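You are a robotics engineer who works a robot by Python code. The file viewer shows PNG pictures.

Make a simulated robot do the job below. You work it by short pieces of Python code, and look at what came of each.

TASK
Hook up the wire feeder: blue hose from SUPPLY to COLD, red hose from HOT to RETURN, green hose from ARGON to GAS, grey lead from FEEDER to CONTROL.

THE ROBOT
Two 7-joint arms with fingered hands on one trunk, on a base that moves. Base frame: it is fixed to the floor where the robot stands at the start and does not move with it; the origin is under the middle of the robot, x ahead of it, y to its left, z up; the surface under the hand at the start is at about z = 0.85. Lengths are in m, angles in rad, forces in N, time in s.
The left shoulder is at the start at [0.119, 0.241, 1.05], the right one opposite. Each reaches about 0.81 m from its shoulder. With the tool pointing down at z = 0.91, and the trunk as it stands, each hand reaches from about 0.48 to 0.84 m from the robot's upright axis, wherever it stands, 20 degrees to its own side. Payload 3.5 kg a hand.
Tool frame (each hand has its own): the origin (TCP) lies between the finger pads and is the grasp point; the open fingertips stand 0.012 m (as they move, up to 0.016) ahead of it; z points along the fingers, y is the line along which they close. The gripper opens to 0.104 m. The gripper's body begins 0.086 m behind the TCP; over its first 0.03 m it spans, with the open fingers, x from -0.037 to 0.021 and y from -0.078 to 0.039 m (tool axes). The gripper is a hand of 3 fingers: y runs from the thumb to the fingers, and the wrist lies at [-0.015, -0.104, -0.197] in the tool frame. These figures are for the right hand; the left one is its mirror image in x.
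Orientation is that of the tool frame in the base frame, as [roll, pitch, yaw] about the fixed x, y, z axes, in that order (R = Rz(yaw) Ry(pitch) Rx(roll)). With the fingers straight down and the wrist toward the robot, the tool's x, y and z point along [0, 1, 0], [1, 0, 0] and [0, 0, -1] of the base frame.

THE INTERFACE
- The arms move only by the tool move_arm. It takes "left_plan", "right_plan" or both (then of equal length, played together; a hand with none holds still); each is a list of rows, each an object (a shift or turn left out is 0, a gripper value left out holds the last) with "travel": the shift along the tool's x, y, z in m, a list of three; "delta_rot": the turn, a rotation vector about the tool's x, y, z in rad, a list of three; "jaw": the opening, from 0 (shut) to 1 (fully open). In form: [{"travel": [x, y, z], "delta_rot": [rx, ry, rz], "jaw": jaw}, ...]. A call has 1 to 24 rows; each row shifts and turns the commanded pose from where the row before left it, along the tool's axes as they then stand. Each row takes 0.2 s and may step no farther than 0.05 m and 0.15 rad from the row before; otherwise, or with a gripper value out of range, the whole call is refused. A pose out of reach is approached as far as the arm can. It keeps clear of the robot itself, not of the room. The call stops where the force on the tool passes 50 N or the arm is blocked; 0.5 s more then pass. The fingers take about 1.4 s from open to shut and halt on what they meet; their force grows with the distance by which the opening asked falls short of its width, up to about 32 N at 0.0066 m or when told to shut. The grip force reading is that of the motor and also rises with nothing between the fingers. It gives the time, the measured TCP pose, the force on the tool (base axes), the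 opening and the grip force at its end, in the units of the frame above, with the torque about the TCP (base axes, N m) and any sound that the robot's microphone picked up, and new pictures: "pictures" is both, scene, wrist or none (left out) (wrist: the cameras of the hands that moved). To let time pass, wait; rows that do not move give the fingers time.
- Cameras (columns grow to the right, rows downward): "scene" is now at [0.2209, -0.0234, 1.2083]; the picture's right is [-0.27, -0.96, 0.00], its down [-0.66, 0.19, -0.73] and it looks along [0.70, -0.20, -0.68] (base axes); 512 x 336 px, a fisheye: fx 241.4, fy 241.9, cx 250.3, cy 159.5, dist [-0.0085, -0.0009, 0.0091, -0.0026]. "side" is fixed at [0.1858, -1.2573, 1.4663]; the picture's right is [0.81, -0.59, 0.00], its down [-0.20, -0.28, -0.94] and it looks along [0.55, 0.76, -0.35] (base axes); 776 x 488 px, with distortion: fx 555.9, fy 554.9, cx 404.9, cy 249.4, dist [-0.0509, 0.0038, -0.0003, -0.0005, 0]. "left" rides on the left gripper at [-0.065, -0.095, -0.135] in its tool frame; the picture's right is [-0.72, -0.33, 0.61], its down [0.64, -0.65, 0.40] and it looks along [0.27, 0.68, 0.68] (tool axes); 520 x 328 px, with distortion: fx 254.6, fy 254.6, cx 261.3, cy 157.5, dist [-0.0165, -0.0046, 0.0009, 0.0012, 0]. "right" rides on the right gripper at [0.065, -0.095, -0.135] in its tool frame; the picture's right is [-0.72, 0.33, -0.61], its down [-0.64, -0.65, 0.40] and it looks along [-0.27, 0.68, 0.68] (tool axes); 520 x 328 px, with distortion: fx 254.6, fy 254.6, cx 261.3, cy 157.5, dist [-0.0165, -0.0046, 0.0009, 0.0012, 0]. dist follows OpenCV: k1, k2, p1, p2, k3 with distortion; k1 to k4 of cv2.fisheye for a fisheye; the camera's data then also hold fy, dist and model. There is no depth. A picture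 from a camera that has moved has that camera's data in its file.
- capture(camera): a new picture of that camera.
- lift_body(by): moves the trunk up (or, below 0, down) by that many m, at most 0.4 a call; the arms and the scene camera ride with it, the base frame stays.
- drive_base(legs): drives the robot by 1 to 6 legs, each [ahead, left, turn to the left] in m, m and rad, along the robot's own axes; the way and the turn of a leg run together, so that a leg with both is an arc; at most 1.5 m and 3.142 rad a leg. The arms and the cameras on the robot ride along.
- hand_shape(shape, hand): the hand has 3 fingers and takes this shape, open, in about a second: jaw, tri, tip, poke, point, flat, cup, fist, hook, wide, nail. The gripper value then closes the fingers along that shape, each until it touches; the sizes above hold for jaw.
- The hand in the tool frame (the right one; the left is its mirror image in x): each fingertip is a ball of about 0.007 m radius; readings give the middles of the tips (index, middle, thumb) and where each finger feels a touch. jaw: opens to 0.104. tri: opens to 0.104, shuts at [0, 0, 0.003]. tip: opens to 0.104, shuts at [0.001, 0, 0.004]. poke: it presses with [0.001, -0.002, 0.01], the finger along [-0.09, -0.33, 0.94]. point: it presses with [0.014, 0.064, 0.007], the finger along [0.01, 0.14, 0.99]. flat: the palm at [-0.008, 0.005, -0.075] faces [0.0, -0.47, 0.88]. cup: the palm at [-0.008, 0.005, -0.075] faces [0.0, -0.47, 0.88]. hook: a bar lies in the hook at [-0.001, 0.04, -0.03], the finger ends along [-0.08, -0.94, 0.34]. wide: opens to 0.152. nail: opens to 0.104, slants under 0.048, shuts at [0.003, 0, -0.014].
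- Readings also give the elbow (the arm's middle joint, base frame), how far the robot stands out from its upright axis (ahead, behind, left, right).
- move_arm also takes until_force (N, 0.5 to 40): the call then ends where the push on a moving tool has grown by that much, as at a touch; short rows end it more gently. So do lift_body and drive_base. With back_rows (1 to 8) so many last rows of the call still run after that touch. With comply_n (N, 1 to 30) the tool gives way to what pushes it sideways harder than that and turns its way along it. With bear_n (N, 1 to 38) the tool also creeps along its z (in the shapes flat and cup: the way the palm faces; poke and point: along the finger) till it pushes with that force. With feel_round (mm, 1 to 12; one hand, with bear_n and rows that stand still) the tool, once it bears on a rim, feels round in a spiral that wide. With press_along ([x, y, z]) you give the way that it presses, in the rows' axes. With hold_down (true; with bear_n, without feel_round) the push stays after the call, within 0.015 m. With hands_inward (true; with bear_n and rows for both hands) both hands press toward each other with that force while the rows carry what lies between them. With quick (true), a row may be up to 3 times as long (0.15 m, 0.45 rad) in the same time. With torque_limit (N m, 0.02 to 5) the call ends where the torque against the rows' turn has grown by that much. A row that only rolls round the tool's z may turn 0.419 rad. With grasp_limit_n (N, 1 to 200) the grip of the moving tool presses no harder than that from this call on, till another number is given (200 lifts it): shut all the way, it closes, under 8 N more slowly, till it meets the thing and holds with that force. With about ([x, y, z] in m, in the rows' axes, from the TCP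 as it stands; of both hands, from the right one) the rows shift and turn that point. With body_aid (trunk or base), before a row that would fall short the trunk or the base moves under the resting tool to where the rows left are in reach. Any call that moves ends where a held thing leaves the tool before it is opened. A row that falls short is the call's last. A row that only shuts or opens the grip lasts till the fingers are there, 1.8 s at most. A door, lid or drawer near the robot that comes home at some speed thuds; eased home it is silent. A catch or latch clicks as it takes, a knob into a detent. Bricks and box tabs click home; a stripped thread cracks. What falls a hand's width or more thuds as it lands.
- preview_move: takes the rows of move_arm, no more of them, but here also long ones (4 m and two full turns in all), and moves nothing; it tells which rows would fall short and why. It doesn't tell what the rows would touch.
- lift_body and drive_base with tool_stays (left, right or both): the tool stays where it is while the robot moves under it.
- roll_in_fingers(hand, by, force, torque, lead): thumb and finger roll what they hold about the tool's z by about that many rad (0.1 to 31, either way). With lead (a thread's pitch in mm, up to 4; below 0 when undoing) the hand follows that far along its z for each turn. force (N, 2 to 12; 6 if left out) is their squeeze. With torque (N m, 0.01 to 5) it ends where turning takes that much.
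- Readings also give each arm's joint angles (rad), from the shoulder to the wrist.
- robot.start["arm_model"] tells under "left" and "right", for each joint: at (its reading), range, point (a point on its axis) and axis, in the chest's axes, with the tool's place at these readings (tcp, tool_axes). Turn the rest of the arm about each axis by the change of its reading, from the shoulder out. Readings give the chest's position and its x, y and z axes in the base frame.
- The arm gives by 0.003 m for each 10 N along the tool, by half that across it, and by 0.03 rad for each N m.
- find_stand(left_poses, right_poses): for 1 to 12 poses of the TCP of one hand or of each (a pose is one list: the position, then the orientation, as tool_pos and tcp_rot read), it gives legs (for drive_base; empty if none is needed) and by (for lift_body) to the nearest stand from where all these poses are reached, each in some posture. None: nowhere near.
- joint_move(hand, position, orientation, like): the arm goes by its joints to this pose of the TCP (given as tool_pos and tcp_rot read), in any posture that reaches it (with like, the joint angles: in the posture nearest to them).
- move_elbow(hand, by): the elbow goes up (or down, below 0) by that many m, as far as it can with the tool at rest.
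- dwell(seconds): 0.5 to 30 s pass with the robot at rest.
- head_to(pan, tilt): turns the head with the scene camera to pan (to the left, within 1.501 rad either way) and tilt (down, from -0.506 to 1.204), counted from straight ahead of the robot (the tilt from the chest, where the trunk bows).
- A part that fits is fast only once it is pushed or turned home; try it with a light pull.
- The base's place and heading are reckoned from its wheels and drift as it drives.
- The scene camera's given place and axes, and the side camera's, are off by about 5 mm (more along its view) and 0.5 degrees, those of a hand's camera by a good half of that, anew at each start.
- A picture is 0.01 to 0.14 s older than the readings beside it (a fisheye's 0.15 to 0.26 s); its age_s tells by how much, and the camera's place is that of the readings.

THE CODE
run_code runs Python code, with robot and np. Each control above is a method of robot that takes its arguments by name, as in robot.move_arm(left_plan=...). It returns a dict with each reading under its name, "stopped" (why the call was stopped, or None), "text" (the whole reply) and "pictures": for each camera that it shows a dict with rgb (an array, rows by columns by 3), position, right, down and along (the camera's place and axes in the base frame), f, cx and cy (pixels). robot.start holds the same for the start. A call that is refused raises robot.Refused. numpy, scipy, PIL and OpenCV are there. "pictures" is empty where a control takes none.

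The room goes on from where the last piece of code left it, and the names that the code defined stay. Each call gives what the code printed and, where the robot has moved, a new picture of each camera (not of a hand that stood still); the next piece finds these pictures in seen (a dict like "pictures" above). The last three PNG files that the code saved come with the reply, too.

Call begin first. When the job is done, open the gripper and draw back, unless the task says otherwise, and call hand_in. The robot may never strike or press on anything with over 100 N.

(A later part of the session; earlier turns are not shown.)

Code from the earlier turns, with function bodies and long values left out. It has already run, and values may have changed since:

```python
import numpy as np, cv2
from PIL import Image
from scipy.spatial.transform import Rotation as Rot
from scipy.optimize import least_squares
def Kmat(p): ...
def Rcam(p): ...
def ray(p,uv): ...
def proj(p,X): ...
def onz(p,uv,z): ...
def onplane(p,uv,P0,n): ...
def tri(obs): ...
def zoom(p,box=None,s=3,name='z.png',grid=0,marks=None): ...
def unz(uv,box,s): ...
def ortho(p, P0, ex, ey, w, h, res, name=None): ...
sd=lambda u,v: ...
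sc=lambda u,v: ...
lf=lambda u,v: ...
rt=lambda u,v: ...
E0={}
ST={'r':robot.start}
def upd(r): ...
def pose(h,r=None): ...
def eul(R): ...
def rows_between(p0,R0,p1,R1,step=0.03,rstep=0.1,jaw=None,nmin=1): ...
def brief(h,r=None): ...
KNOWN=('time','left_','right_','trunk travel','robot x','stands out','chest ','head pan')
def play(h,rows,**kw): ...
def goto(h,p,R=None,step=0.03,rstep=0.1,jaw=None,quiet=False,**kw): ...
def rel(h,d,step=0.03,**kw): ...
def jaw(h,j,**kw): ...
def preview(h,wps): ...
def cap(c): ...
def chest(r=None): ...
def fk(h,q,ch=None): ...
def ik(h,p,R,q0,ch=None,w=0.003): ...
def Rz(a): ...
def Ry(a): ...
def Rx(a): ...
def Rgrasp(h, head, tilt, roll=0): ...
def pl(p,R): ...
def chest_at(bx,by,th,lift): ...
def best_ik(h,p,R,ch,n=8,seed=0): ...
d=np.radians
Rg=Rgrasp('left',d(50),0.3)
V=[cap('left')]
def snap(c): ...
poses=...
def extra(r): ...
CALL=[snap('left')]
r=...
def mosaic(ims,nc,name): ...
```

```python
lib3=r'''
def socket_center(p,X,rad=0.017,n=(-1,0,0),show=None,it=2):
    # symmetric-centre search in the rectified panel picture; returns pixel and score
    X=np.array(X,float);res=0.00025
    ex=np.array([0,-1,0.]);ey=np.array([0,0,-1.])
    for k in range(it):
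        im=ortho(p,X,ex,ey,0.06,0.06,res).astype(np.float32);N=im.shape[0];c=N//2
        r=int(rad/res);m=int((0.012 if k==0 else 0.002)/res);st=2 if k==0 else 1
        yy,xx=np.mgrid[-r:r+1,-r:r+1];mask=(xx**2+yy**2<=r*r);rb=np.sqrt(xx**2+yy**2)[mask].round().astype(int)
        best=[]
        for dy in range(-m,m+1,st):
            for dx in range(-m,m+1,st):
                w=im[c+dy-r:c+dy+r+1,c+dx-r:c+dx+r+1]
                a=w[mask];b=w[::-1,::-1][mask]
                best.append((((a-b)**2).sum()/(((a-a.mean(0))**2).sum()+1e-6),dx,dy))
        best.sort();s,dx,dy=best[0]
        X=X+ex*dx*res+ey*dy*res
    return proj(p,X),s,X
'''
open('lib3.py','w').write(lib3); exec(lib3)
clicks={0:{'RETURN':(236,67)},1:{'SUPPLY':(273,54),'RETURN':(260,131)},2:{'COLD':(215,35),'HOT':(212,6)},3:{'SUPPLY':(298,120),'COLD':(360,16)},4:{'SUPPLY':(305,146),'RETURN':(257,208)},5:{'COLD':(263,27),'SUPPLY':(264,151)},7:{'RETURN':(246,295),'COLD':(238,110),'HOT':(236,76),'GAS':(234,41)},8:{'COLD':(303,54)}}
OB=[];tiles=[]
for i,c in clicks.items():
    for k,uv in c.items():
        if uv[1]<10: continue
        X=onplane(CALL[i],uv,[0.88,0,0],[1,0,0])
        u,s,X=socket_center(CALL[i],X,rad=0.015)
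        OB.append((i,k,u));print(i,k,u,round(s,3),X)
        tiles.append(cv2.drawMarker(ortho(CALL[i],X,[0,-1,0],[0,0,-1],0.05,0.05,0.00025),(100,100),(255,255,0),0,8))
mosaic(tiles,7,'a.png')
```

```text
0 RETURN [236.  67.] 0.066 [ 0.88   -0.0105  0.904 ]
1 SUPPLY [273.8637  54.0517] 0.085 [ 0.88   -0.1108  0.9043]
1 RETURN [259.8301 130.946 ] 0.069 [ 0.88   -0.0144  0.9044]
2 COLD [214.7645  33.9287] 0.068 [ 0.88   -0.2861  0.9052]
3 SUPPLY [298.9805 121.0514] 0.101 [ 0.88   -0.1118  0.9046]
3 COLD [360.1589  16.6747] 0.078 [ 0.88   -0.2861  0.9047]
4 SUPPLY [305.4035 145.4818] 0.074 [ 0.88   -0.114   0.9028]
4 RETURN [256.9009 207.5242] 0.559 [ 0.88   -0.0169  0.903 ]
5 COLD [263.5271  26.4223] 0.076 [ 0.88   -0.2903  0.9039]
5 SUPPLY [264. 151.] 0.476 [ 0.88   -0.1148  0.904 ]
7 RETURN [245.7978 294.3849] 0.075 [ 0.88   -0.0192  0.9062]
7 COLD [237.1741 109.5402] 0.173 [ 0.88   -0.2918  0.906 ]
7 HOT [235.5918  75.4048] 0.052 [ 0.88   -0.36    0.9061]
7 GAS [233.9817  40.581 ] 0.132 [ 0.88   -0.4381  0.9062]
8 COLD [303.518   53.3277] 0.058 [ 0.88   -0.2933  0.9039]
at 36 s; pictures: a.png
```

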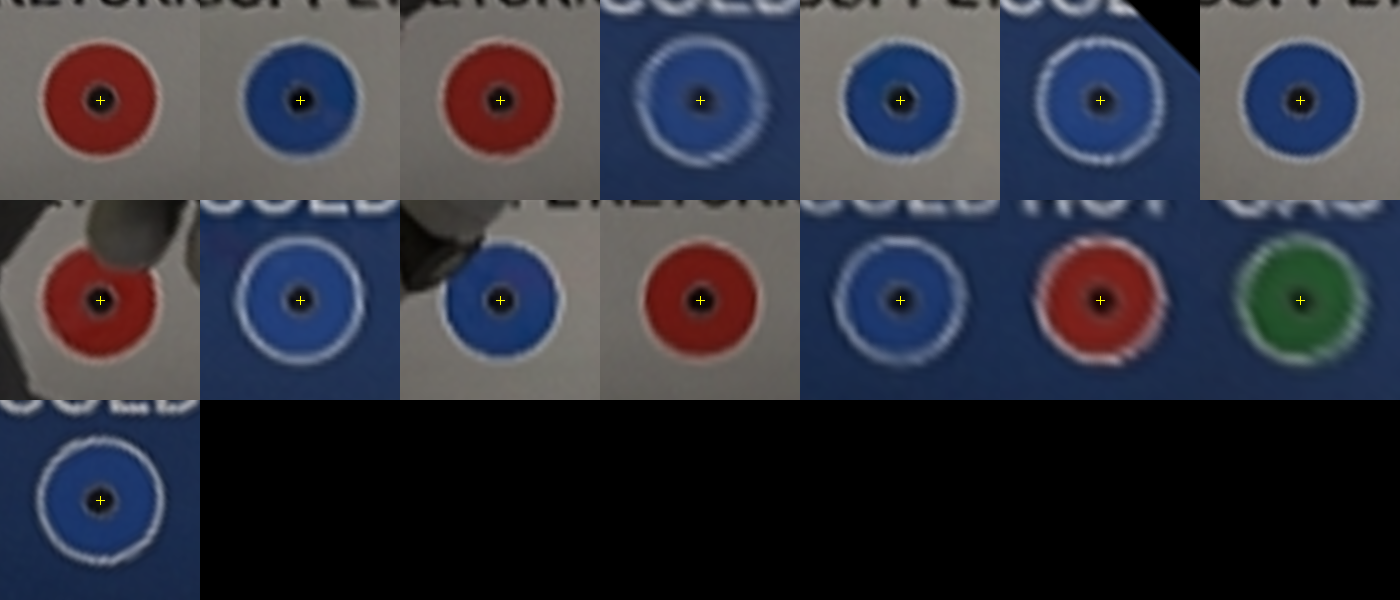

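```python
def corr(p,x):
    q=dict(p);R=Rcam(p);R2=R@Rot.from_rotvec(x[3:6]).as_matrix()
    q['position']=p['position']+R@x[:3];q['right'],q['down'],q['along']=R2.T
    return q
def bundle(views,OB,init,prior=(0.003,0.006),sig=0.3):
    names=sorted(set(k for _,k,_ in OB))
    x0=np.r_[np.zeros(6),np.concatenate([init[k] for k in names])]
    def f(x):
        vs=[corr(v,x[:6]) for v in views]
        res=[(proj(vs[i],x[6+3*names.index(k):9+3*names.index(k)])-u)/sig for i,k,u in OB]
        return np.r_[np.concatenate(res),x[:3]/prior[0],x[3:6]/prior[1]]
    s=least_squares(f,x0,loss='soft_l1',x_scale=0.001)
    cov=np.linalg.pinv(s.jac.T@s.jac)
    print('mount',s.x[:6],'sd',np.sqrt(np.diag(cov))[:6]);print('res',(s.fun[:-6]*sig).round(2))
    out={k:s.x[6+3*j:9+3*j] for j,k in enumerate(names)}
    for j,k in enumerate(names): print(k,out[k],np.sqrt(np.diag(cov))[6+3*j:9+3*j])
    return s.x[:6],out
OB2=[o for o in OB if o[1] in('RETURN','SUPPLY','COLD')]
xL,SK=bundle(CALL,OB2,E0)
tips=np.array(ST['r']['left_fingertips']);p=corr(CALL[-1],xL)
mk=proj(p,CALL[-1]['tp']+tips@CALL[-1]['tR'].T);print(mk)
zoom(CALL[-1],(180,130,340,280),6,'a.png',marks=mk)
```

```text
mount [ 0.0025 -0.0021 -0.0036 -0.0001  0.0025 -0.0021] sd [0.0014 0.0013 0.0011 0.0036 0.0031 0.0024]
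res [ 0.43 -0.26 -0.32 -0.13 -1.06  0.65  0.05  0.15  0.58  0.38  0.15  0.07 -0.07 -0.05 -0.09 -0.28 -0.03 -0.13  0.    0.01  0.3   0.04 -0.12 -0.06 -0.1   0.02]
COLD [ 0.8859 -0.2997  0.8995] [0.001  0.0008 0.0009]
RETURN [ 0.8851 -0.0178  0.8991] [0.0011 0.0006 0.0011]
SUPPLY [ 0.8829 -0.1177  0.8999] [0.0011 0.0006 0.0009]
[[263.4864 184.3939]
 [247.5585 196.2789]
 [277.4551 238.0242]]
at 36 s; pictures: a.png
```

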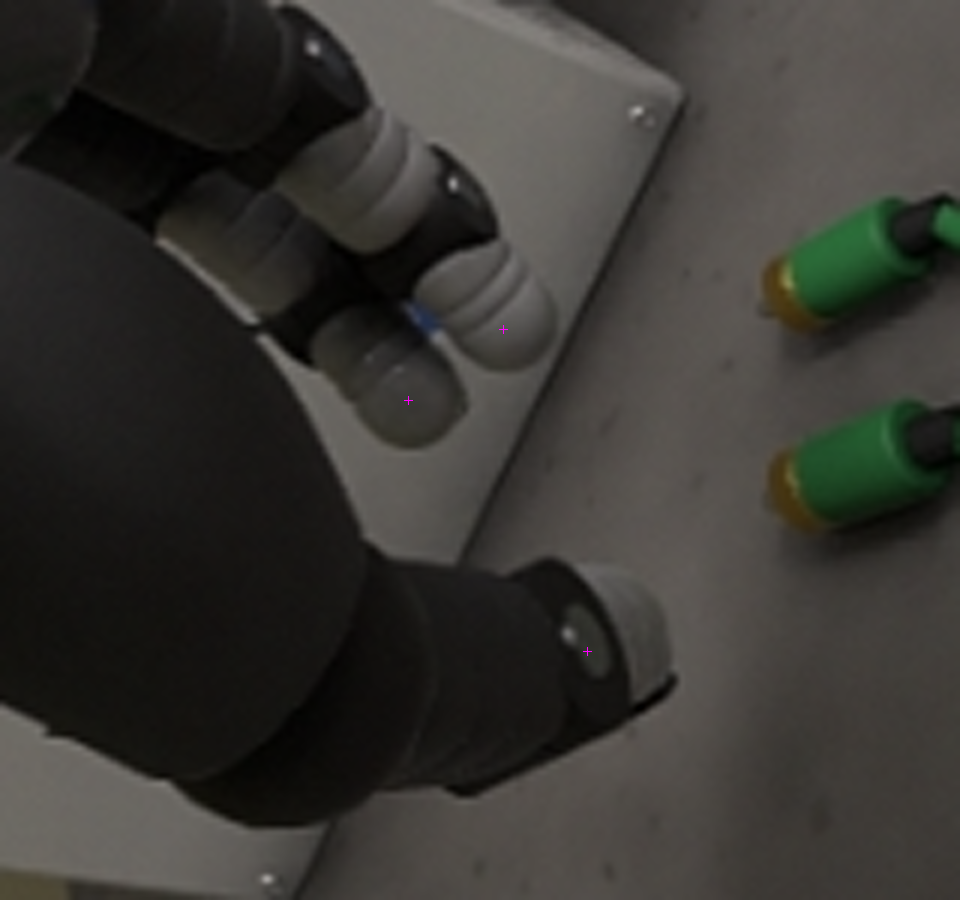

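```python
MC={'left':xL,'right':np.zeros(6)}
def snap(c):
    r=robot.capture(camera=c); p=dict(r['pictures'][c])
    if c in ('left','right'):
        p['tp'],p['tR']=pose(c); p['q']=np.array(ST['r'][c+'_joint angles']); p=corr(p,MC[c])
    return p
Rt=Rgrasp('left',d(42),0.3)
goto('left',[0.76,-0.06,0.93],Rt)
goto('left',[0.76,-0.06,0.875],Rt)
r=rel('left',[0,0,-0.025],step=0.003,until_force=3)
p,R=pose('left');print(p+np.array(r['left_fingertips'])@R.T);print([l for l in r['text'].split('\n') if 'touch' in l or 'feel' in l])
r=rel('left',[0,0,0.04])
G1=snap('left')
def orthogrid(p,c,z,w,h,res=0.0002,name=None,g=0.01):
    im=ortho(p,[c[0],c[1],z],[0,-1,0],[-1,0,0],w,h,res);H,W=im.shape[:2]
    for y in np.arange(np.ceil((c[1]-w/2)/g)*g,c[1]+w/2,g):
        u=int(round(W/2-(y-c[1])/res));cv2.line(im,(u,0),(u,8),(255,255,0),1);cv2.putText(im,'%d'%round(y*1000),(u-14,20),0,.35,(255,255,0),1)
        for x in np.arange(np.ceil((c[0]-h/2)/g)*g,c[0]+h/2,g):
            v=int(round(H/2-(x-c[0])/res));cv2.circle(im,(u,v),1,(255,255,0),-1)
    for x in np.arange(np.ceil((c[0]-h/2)/g)*g,c[0]+h/2,g):
        v=int(round(H/2-(x-c[0])/res));cv2.putText(im,'%d'%round(x*1000),(2,v+4),0,.35,(255,255,0),1)
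    if name: Image.fromarray(im).save(name)
    return im
mosaic([orthogrid(v,[0.785,-0.16],0.859,0.1,0.1) for v in [corr(CALL[4],xL),corr(CALL[6],xL),G1]]+[orthogrid(v,[0.785,0.06],0.859,0.1,0.1) for v in [corr(CALL[0],xL),corr(CALL[1],xL),corr(CALL[2],xL)]],3,'a.png')
```

```text
left t=37.9 pos [ 0.7595 -0.0593  0.9298] rot [ 3.139 -0.299  0.735] F [0.1, 0.1, -0.1] M [-0.01, 0.0, -0.01] gap 0.0272 grip 0.1 stop None
left t=38.8 pos [ 0.7606 -0.0592  0.8738] rot [ 3.141 -0.299  0.736] F [0.9, 0.5, 0.2] M [-0.02, 0.03, 0.0] gap 0.0272 grip 0.0 stop None
   >> stopped in row 6 (left hand): the force on the tool changed by as much as was asked; the commanded pose now lies on the row's line, as far along as the tool got
left t=40.5 pos [ 0.76   -0.0598  0.8645] rot [ 3.14  -0.3    0.735] F [0.2, 1.1, 1.5] M [-0.01, -0.06, 0.01] gap 0.0279 grip 0.1 stop stopped in row 6 (left hand): the force on the tool changed by as much as was asked; the commanded pose now lies on the row's line, as far along as the tool got
[[ 0.7707 -0.0783  0.8587]
 [ 0.7833 -0.0686  0.8636]
 [ 0.746  -0.0425  0.8617]]
['left_touch: [[-0.0098, 0.0219, 0.0116], -, -]']
left t=41.4 pos [ 0.7609 -0.0582  0.9027] rot [ 3.14  -0.302  0.735] F [-0.4, 0.2, -0.2] M [-0.03, -0.01, 0.0] gap 0.0283 grip 0.0 stop None
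at 41 s; pictures: scene, left, side, a.png
```

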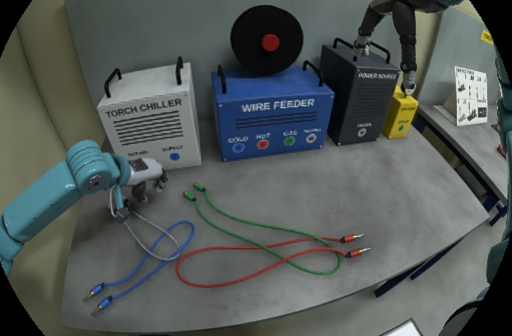

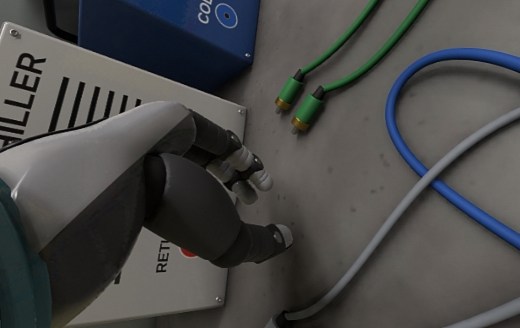

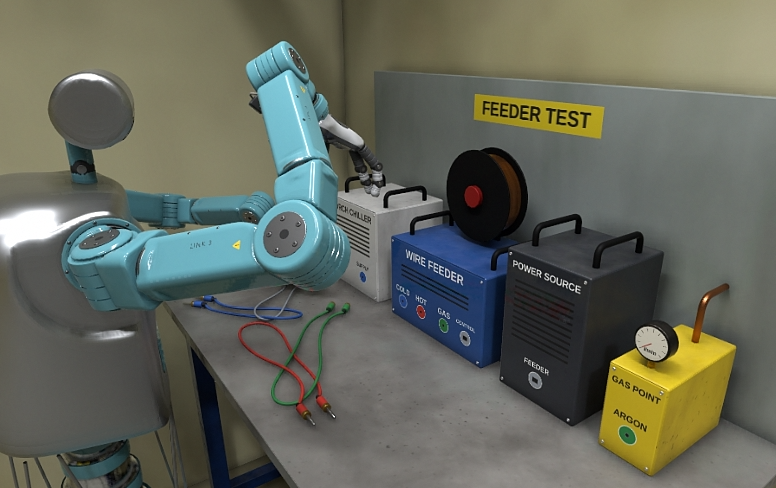

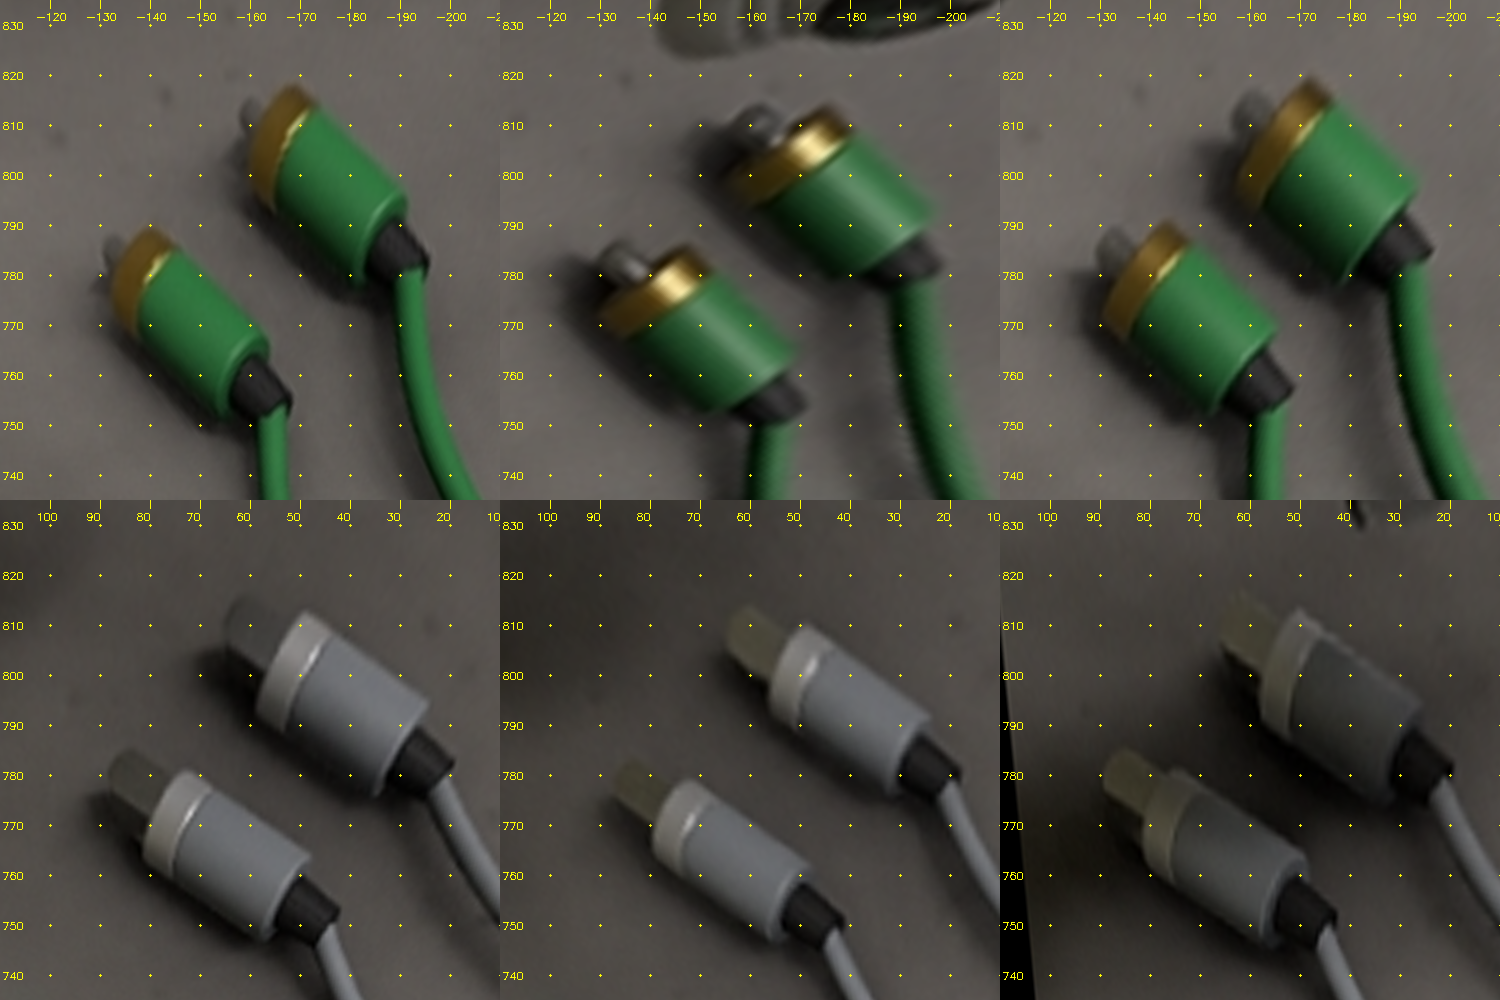

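```python
def hv(a): return np.array([np.cos(a),np.sin(a),0.])
def over(h,rear,head,tilt=0.3,s=0.008,z=0.89,side=0.0):
    # rear: centre of the plug body's rear face
    R=Rgrasp(h,head,tilt); p=np.array([rear[0],rear[1],z])+hv(head)*s+R[:,1]*side
    return p,R
rear=[0.7885,-0.1865];hd=d(47.5)
p,R=over('left',rear,hd,z=0.90,side=0.001)
goto('left',p,R); goto('left',p+[0,0,-0.018],R)
G=snap('left')
tips=pose('left')[0]+np.array(ST['r']['left_fingertips'])@pose('left')[1].T;print(tips)
a=orthogrid(G,[0.79,-0.175],0.858,0.12,0.12)
b=zoom(G,(200,130,350,280),4,None,marks=proj(G,np.c_[tips[:,:2],[0.858]*3]))
mosaic([a[:600,:600],b],2,'a.png')
```

```text
left t=42.9 pos [ 0.7936 -0.1823  0.9017] rot [-3.138 -0.297  0.826] F [0.3, 0.6, 0.3] M [0.01, 0.02, -0.03] gap 0.0283 grip 0.0 stop None
left t=43.6 pos [ 0.794  -0.1823  0.8816] rot [ 3.14  -0.302  0.827] F [-0.1, -0.7, -0.2] M [0.03, 0.02, -0.01] gap 0.0283 grip 0.1 stop None
[[ 0.8064 -0.1997  0.8757]
 [ 0.818  -0.1889  0.8807]
 [ 0.778  -0.1653  0.8789]]
at 44 s; pictures: scene, left, side, a.png
```

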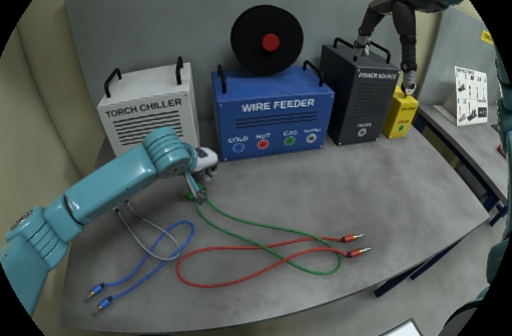

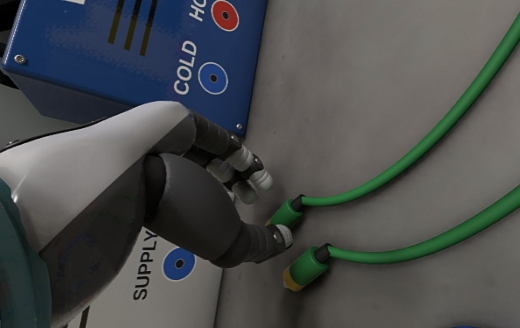

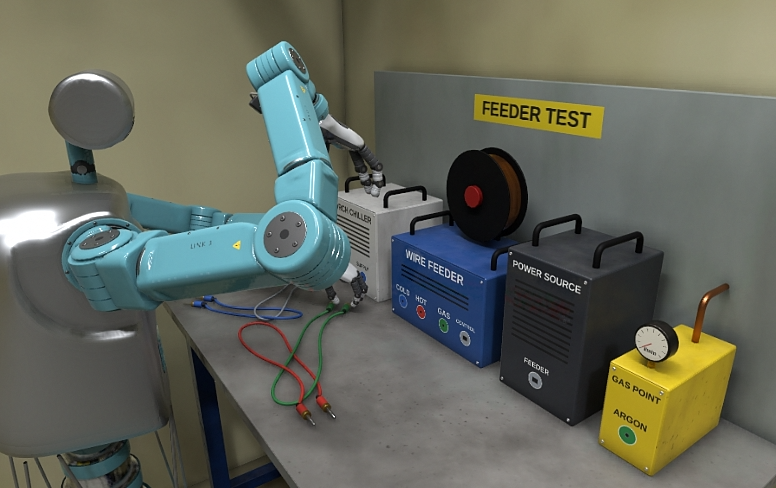

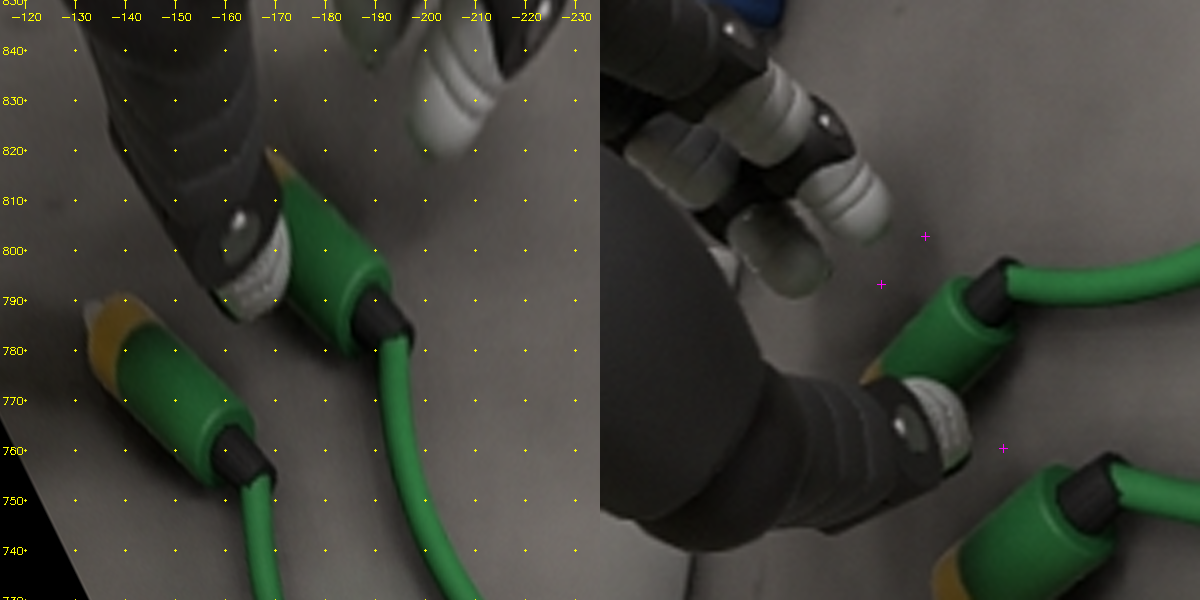

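```python
def touchinfo(r): print('   ',[l for l in r['text'].split('\n') if '_touch' in l])
def grab(h,drop=0.022,f=2.5,up=0.0003,lim=None):
    r=rel(h,[0,0,-drop],step=0.003,until_force=f);touchinfo(r)
    if r['stopped'] and up: rel(h,[0,0,up],quiet=True)
    kw={} if lim is None else {'grasp_limit_n':lim}
    r=jaw(h,0,**kw);touchinfo(r);print('   tips',r[h+'_fingertips'])
    return r
grab('left')
Ga=snap('left')
r=rel('left',[0,0,0.03],step=0.008);touchinfo(r);print(r['left_fingertips'])
Gb=snap('left')
mosaic([zoom(g,(200,130,350,280),4,None) for g in (Ga,Gb)],2,'a.png')
```

```text
>> stopped in row 8 (left hand): the force on the tool changed by as much as was asked; the commanded pose now lies on the row's line, as far along as the tool got
left t=45.8 pos [ 0.7951 -0.1823  0.8643] rot [ 3.138 -0.301  0.825] F [-0.1, 0.1, 0.3] M [0.04, -0.01, 0.03] gap 0.0293 grip 0.1 stop stopped in row 8 (left hand): the force on the tool changed by as much as was asked; the commanded pose now lies on the row's line, as far along as the tool got
    ['left_touch: [[-0.0102, 0.0221, 0.012], -, -]']
left t=48.1 pos [ 0.7933 -0.1816  0.8662] rot [ 3.14  -0.302  0.827] F [-0.5, -0.7, 1.8] M [-0.01, 0.0, 0.02] gap 0.0072 grip 32.0 stop None
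    ['left_touch: [[-0.0067, 0.0079, 0.0055], [0.0101, 0.007, 0.0063], [-0.0018, -0.0073, 0.004]]']
   tips [[-0.0058, 0.0115, 0.0046], [0.0107, 0.0113, 0.0042], [0.0004, -0.011, 0.0024]]
left t=49.4 pos [ 0.794  -0.1813  0.8943] rot [ 3.14  -0.302  0.827] F [0.5, 0.6, -0.8] M [0.01, 0.01, 0.01] gap 0.0071 grip 31.8 stop None
    ['left_touch: [[-0.0056, 0.0079, 0.0051], [0.0102, 0.0079, 0.0071], [-0.0004, -0.0068, 0.0043]]']
[[-0.0058, 0.0115, 0.0046], [0.0107, 0.0113, 0.0042], [0.0004, -0.011, 0.0024]]
at 50 s; pictures: scene, left, side, a.png
```

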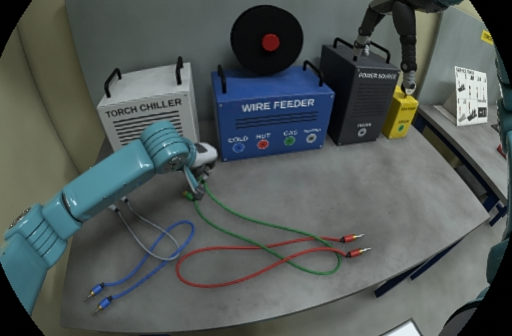

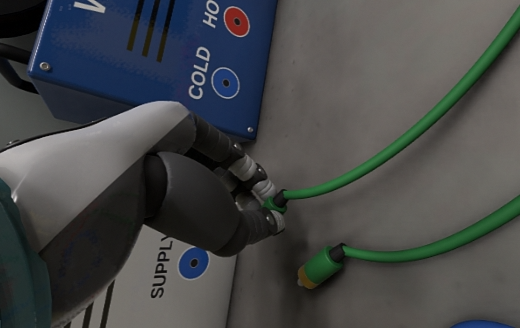

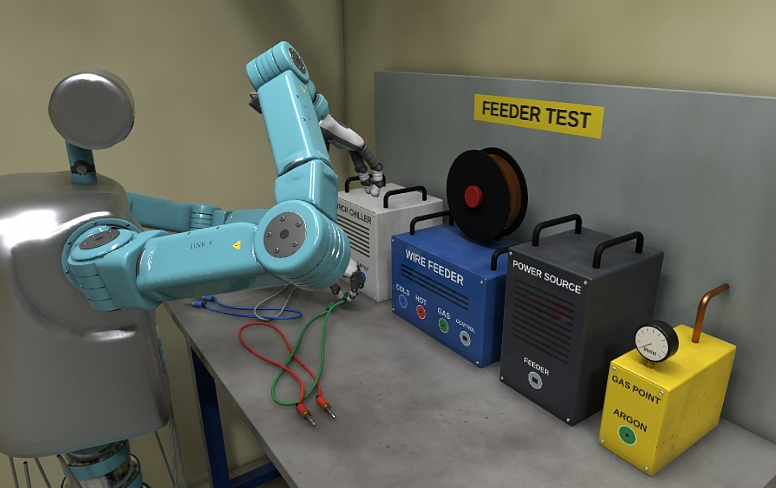

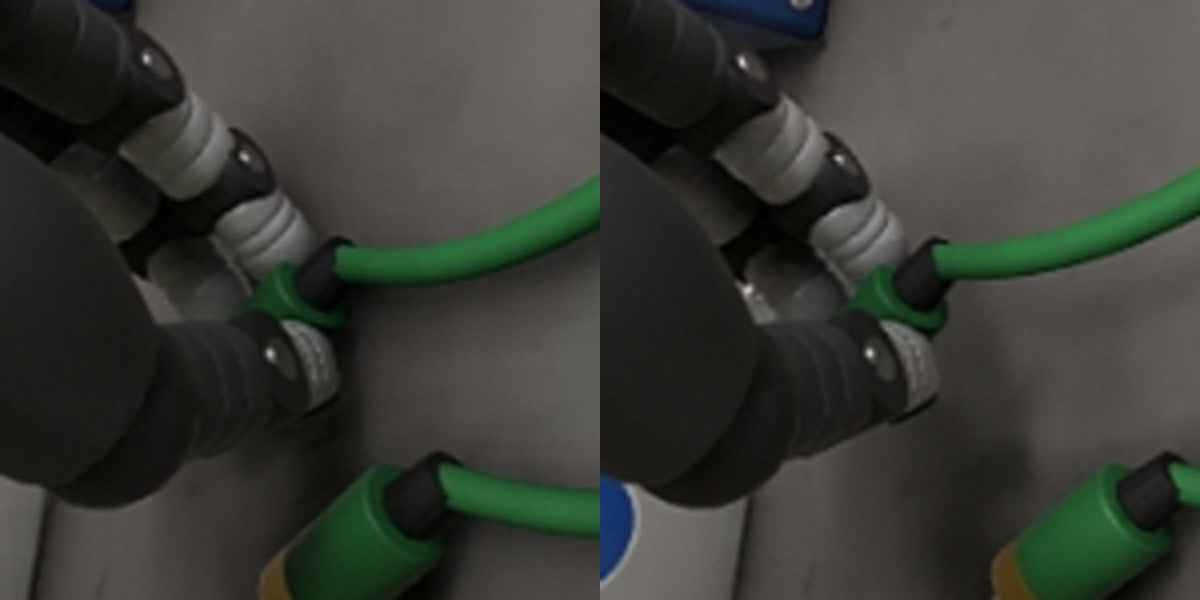

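```python
r=upd(robot.head_to(pan=-0.3,tilt=0.9))
goto('left',[0.76,-0.13,1.05],step=0.02)
A=snap('scene')
goto('left',[0.74,-0.08,1.17],step=0.015)
B=snap('scene')
mosaic([zoom(g,(120,80,400,300),2.5,None) for g in (A,B)],2,'a.png')
```

```text
left t=53.0 pos [ 0.7602 -0.1319  1.0512] rot [ 3.14  -0.302  0.827] F [0.4, 0.4, -0.7] M [0.04, -0.02, 0.0] gap 0.0065 grip 32.1 stop None
left t=55.3 pos [ 0.7383 -0.08    1.1705] rot [ 3.14  -0.302  0.827] F [0.0, -0.5, -0.2] M [0.01, -0.01, 0.01] gap 0.0065 grip 32.1 stop None
at 55 s; pictures: scene, left, side, a.png
```

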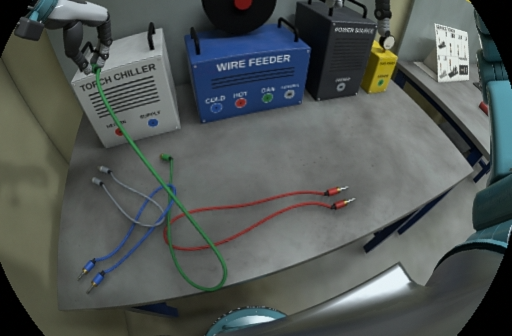

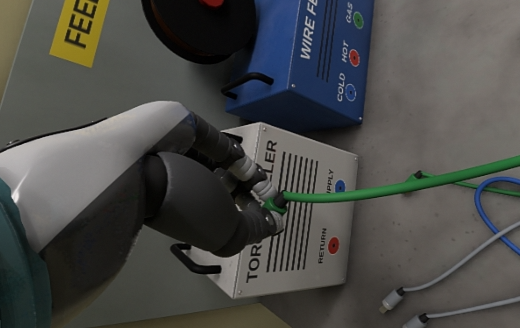

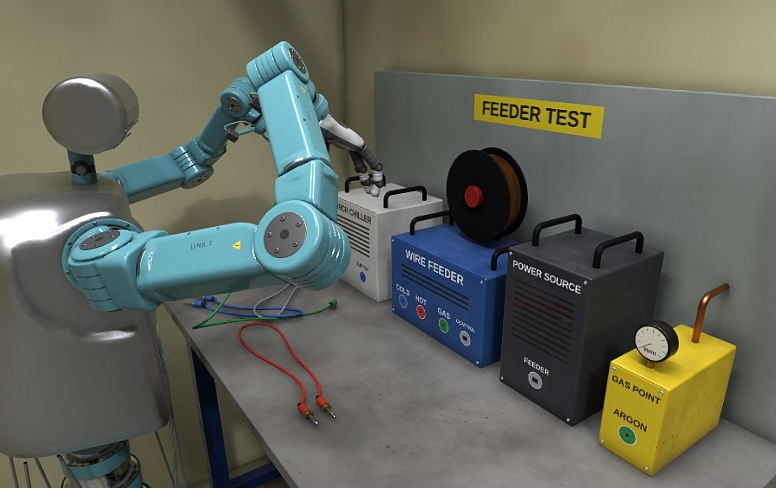

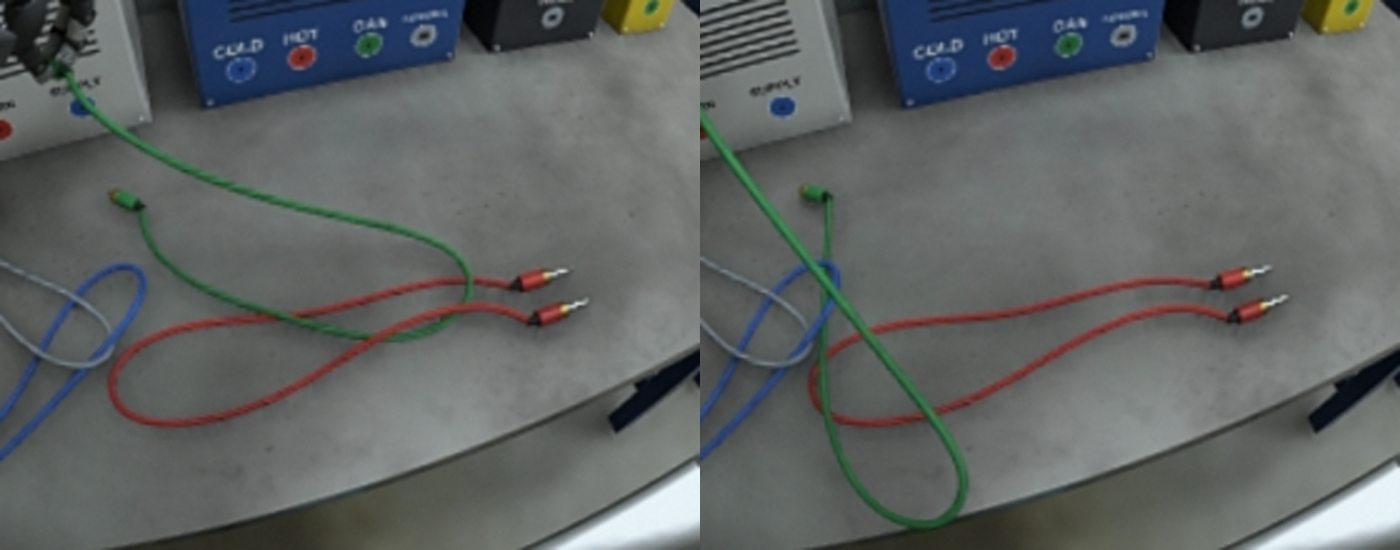

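```python
goto('left',[0.76,-0.20,1.13],Rgrasp('left',d(35),0.3),step=0.02)
r=upd(robot.drive_base(legs=[[0,-0.25,0]])); extra(r); print(r['robot x, y, heading']); brief('left')
A=snap('scene')
rel('left',[0,0,-0.08],step=0.02)
r=upd(robot.drive_base(legs=[[0,-0.22,0]])); extra(r); print(r['robot x, y, heading']); brief('left')
r=upd(robot.head_to(pan=0.2,tilt=0.9))
zoom(A,None,1.5,'a.png')
```

```text
left t=57.9 pos [ 0.764  -0.2003  1.1295] rot [-3.137 -0.3    0.614] F [0.0, 0.3, -1.4] M [0.03, -0.03, -0.01] gap 0.0065 grip 31.7 stop None
[0.2055, -0.4581, 0.005]
left t=60.1 pos [ 0.7613 -0.4508  1.1299] rot [-3.139 -0.301  0.618] F [0.2, 0.1, -0.1] M [0.01, -0.01, -0.02] gap 0.0065 grip 31.7 stop None
left t=61.5 pos [ 0.7616 -0.4512  1.0489] rot [-3.139 -0.301  0.618] F [0.8, 0.8, -0.8] M [0.01, -0.03, 0.01] gap 0.0065 grip 32.6 stop None
   >> heard: thud
   >> stopped in leg 1: the held thing left the tool; the commanded pose is now the measured one
[0.2085, -0.6683, 0.006]
left t=64.4 pos [ 0.7643 -0.6614  1.0494] rot [-3.138 -0.302  0.622] F [0.1, 0.6, 0.9] M [0.01, 0.02, -0.03] gap 0.0 grip 32.0 stop stopped in leg 1: the held thing left the tool; the commanded pose is now the measured one
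at 66 s; pictures: scene, right, left, side, a.png
```

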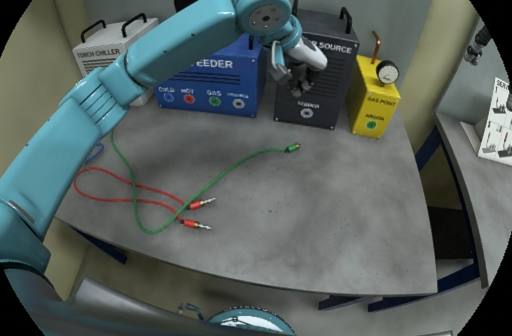

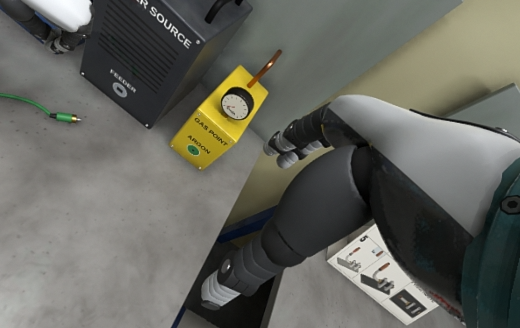

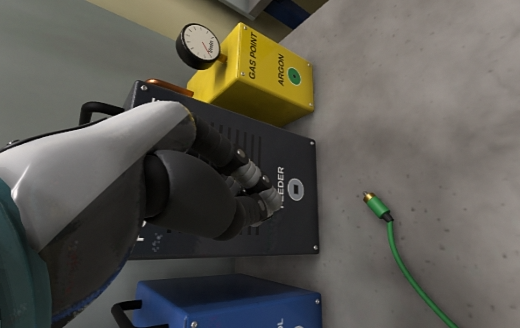

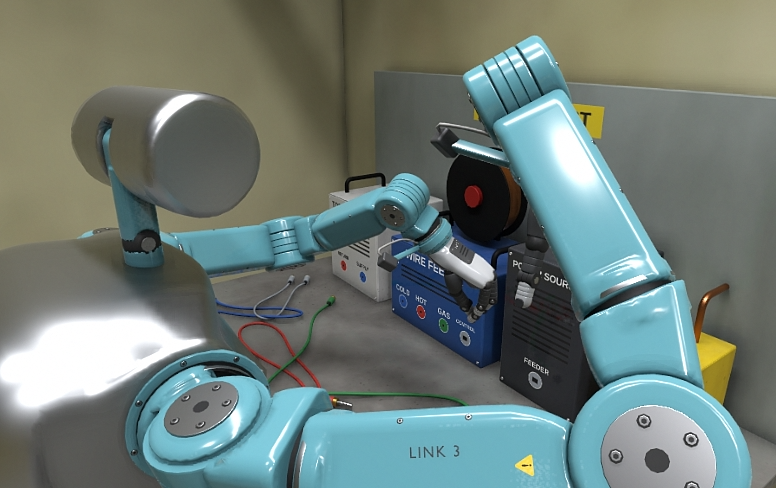

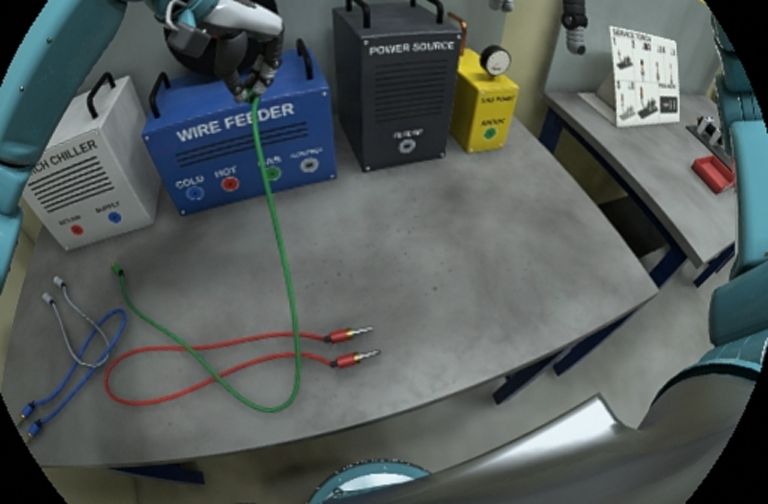

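```python
goto('left',[0.66,-0.60,1.02],Rgrasp('left',d(20),0.3),jaw=0.3)
ims=[]
for sh in ['tip','nail']:
    r=upd(robot.hand_shape(shape=sh,hand='left'));extra(r)
    for j in [0.28,0.12]:
        r=jaw('left',j);print(sh,j,r['left_fingertips'])
        ims.append(zoom(snap('left'),(170,110,330,290),3,None))
r=upd(robot.hand_shape(shape='fist',hand='right'));extra(r);print(r['right_fingertips'])
mosaic(ims,4,'a.png')
```

```text
left t=67.2 pos [ 0.6576 -0.6012  1.0187] rot [-3.141 -0.301  0.351] F [0.3, -0.1, -0.2] M [-0.01, 0.02, 0.0] gap 0.0302 grip 0.1 stop None
left t=70.0 pos [ 0.6569 -0.5999  1.0208] rot [-3.139 -0.299  0.351] F [-0.6, 1.4, 0.8] M [0.0, -0.03, -0.03] gap 0.0267 grip 0.1 stop None
tip 0.28 [[0.0002, 0.0216, 0.0037], [0.0091, -0.0042, -0.0468], [0.0002, -0.0237, 0.0025]]
left t=71.4 pos [ 0.6569 -0.5999  1.0208] rot [-3.139 -0.299  0.351] F [0.0, 0.5, -0.1] M [0.02, -0.02, -0.02] gap 0.0111 grip 0.1 stop None
tip 0.12 [[-0.0007, 0.0125, 0.0039], [0.009, -0.0039, -0.0484], [0.0, -0.0125, 0.0027]]
left t=74.5 pos [ 0.6569 -0.5999  1.0208] rot [-3.139 -0.299  0.351] F [-0.7, -0.2, -0.5] M [-0.03, 0.03, 0.03] gap 0.0286 grip 0.0 stop None
nail 0.28 [[-0.0018, 0.0226, -0.0138], [0.0092, -0.004, -0.0468], [-0.0015, -0.0225, -0.0152]]
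left t=75.8 pos [ 0.6569 -0.5999  1.0208] rot [-3.139 -0.299  0.351] F [-0.3, -0.5, 0.3] M [0.0, -0.03, 0.02] gap 0.0116 grip 0.1 stop None
nail 0.12 [[-0.004, 0.012, -0.0135], [0.0092, -0.0037, -0.0478], [-0.0031, -0.0128, -0.0158]]
[[0.0054, -0.0061, -0.0556], [-0.0092, -0.0069, -0.0545], [0.0209, 0.0201, -0.0195]]
at 77 s; pictures: scene, right, left, side, a.png
```

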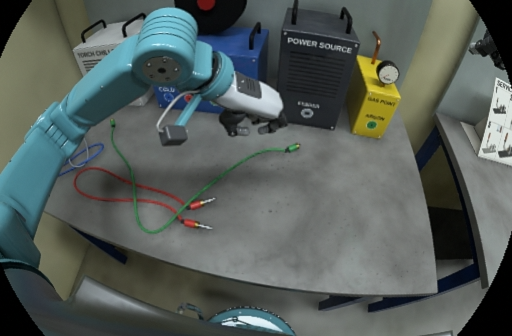

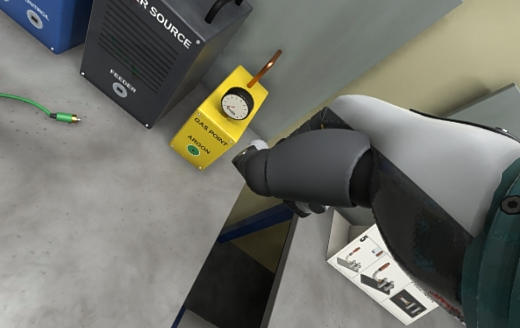

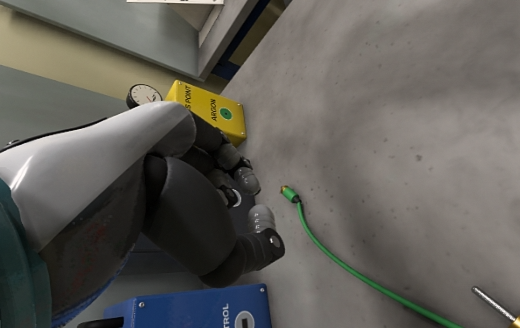

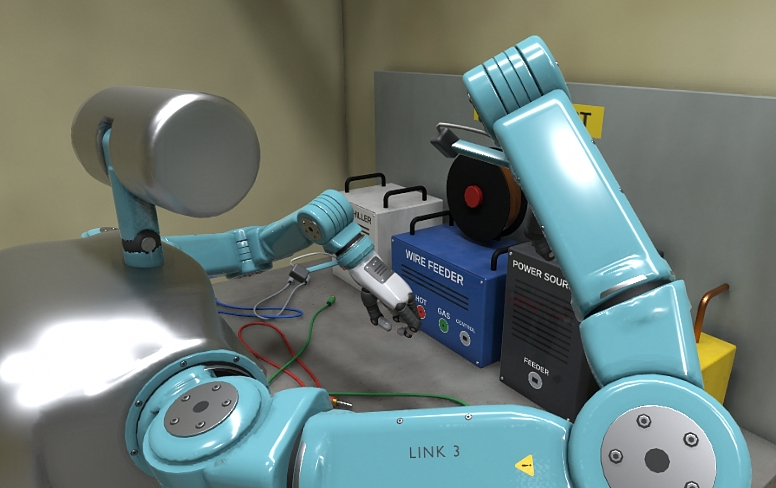

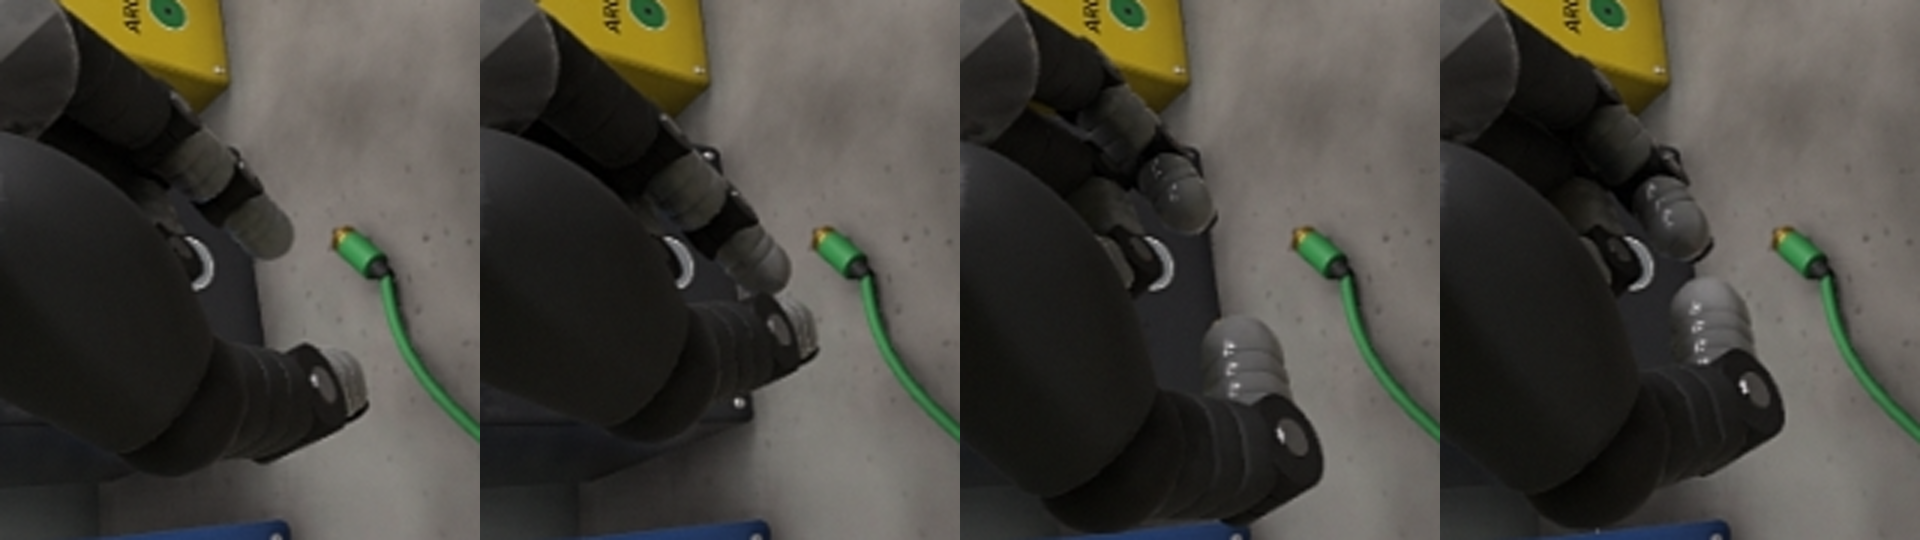

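```python
lib4=r'''
d=np.radians
HS=[((0,0,-0.02),0.03),((0,-0.01,-0.06),0.04),((-0.005,-0.045,-0.105),0.04),((-0.01,-0.08,-0.15),0.045),((-0.015,-0.104,-0.197),0.05),((0.065,-0.095,-0.135),0.025),((0.04,-0.11,-0.17),0.025)]
def spheres(h,q,ch=None):
    p,R,pts=fk(h,q,ch);m=np.array([1 if h=='right' else -1,1,1])
    C=[p+R@(np.array(c)*m) for c,r in HS];r=[r for c,r in HS]
    for a,b,n,rr in[(pts[1],pts[3],4,0.06),(pts[3],pts[5],5,0.055)]:
        for t in np.linspace(0,1,n+1)[1:]: C.append(a+(b-a)*t);r.append(rr)
    return np.array(C),np.array(r)
BOX=[((0.44,-1.03,0.80),(1.3,0.19,0.85)),((0.882,-0.185,0.85),(1.2,0.06,1.13)),((0.882,-0.565,0.85),(1.2,-0.245,1.09)),((0.93,-0.52,1.0),(1.2,-0.29,1.30)),((0.882,-0.795,0.85),(1.2,-0.61,1.17)),((0.882,-0.945,0.85),(1.2,-0.84,1.09)),((-1,0.43,0),(2,1,3)),((1.12,-2,0),(2,1,1.4)),((0.44,-2.5,0.0),(1.3,-1.15,0.87))]
def envd(C,r):
    D=[]
    for lo,hi in BOX:
        v=np.maximum(np.array(lo)-C,C-np.array(hi));D.append(np.linalg.norm(np.maximum(v,0),axis=1)+np.minimum(v.max(1),0)-r)
    return np.array(D).min(0)
def bodyd(C,r,ch=None):
    c,Rc=ch or chest();L=(C-c)@Rc
    v=np.maximum(np.array([-0.1,-0.15,-0.35])-L,L-np.array([0.12,0.15,0.1]));a=np.linalg.norm(np.maximum(v,0),axis=1)-r
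    b=np.linalg.norm(L-np.array([0.04,0,0.2]),axis=1)-0.13-r
    return np.minimum(a,b)
def other(h): return 'left' if h=='right' else 'right'
def qnow(h): return np.array(ST['r'][h+'_joint angles'],float)
def clear(h,q,qo=None,ch=None):
    C,r=spheres(h,q,ch);Co,ro=spheres(other(h),qnow(other(h)) if qo is None else qo,ch)
    return envd(C,r).min(),(np.linalg.norm(C[:,None]-Co[None],axis=2)-r[:,None]-ro[None]).min(),bodyd(C,r,ch)[[0,1,2,3,4,5,6,10,11,12,13,14,15]].min()
def simpath(h,wps,q=None,show=True):
    q=qnow(h) if q is None else q;p0,R0,_=fk(h,q)
    for p,R in wps:
        p=np.array(p,float);rv=Rot.from_matrix(R0.T@R).as_rotvec();n=max(1,int(np.ceil(max(np.linalg.norm(p-p0)/0.05,np.linalg.norm(rv)/0.25))));m=[];em=0
        for t in np.linspace(0,1,n+1)[1:]:
            q,e=ik(h,p0+(p-p0)*t,R0@Rot.from_rotvec(rv*t).as_matrix(),q);m.append(clear(h,q));em=max(em,e)
        if show: print('  q',q.round(2),'err %.4f'%em,'clear env/arm/body',np.min(m,0).round(3))
        p0,R0=p,R
    return q
'''
open('lib4.py','w').write(lib4); exec(lib4)
r=upd(robot.hand_shape(shape='fist',hand='left'))
wl=[([0.62,-0.42,1.05],Rgrasp('left',d(30),0.3))]
simpath('left',wl); goto('left',*wl[0])
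posesR=[([0.62,-0.88,1.10],Rgrasp('right',d(-60),0.3)),
([0.76,-0.82,0.96],Rgrasp('right',d(-50),0.3)),
([0.76,-0.80,0.93],Rgrasp('right',d(-25),0.45)),
([0.75,-0.82,0.95],Rgrasp('right',d(-60),0.1,0.3)),
([0.78,-0.72,0.94],Rgrasp('right',d(-80),0.2,0.4)),
([0.76,-0.78,0.93],Rgrasp('right',d(-40),0.7,0.2)),
([0.80,-0.86,0.93],Rgrasp('right',d(-10),0.3,0.0)),
([0.76,-0.92,0.95],Rgrasp('right',d(-60),0.4,0.3)),
([0.78,-0.70,0.93],Rgrasp('right',d(-50),0.3,0.2)),
]
simpath('right',posesR);preview('right',posesR)
```

```text
q [ 1.22  1.3  -0.7   2.38  1.51 -1.26 -0.11] err 0.0000 clear env/arm/body [0.167 0.341 0.111]
left t=81.0 pos [ 0.6218 -0.4205  1.0509] rot [ 3.136 -0.298  0.517] F [-0.3, 0.5, 0.1] M [0.01, -0.01, 0.0] gap 0.0959 grip 0.1 stop None
  q [ 1.69  0.99 -0.97  2.43  1.31 -1.73  0.71] err 0.0000 clear env/arm/body [0.237 0.372 0.068]
  q [ 1.41  0.75 -1.24  1.95  0.88 -1.28  0.38] err 0.0000 clear env/arm/body [0.097 0.32  0.094]
  q [ 1.37  0.79 -1.32  1.95  0.92 -1.   -0.06] err 0.0000 clear env/arm/body [0.068 0.331 0.199]
  q [ 1.14  0.91 -1.09  2.12  0.62 -1.03  0.7 ] err 0.0000 clear env/arm/body [0.075 0.337 0.185]
  q [ 1.15  0.37 -1.23  1.91  0.05 -1.56  1.05] err 0.0000 clear env/arm/body [0.078 0.183 0.152]
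  q [ 1.28  0.69 -1.44  2.12  0.18 -1.23  0.52] err 0.0000 clear env/arm/body [0.065 0.222 0.15 ]
  q [ 1.42  0.81 -1.27  1.52  1.62 -0.98 -0.89] err 0.0001 clear env/arm/body [0.058 0.339 0.192]
  q [ 1.05  1.08 -1.04  2.18  0.44 -1.04  0.6 ] err 0.0001 clear env/arm/body [0.069 0.406 0.196]
  q [ 1.22  0.43 -1.19  1.84  0.47 -1.24  0.53] err 0.0000 clear env/arm/body [0.069 0.222 0.174]
every row is in reach
right fingertips at the last pose, as now bent (base frame): [[0.754, -0.693, 0.981], [0.761, -0.705, 0.984], [0.776, -0.671, 0.945]]
at 81 s; pictures: scene, left, side
```

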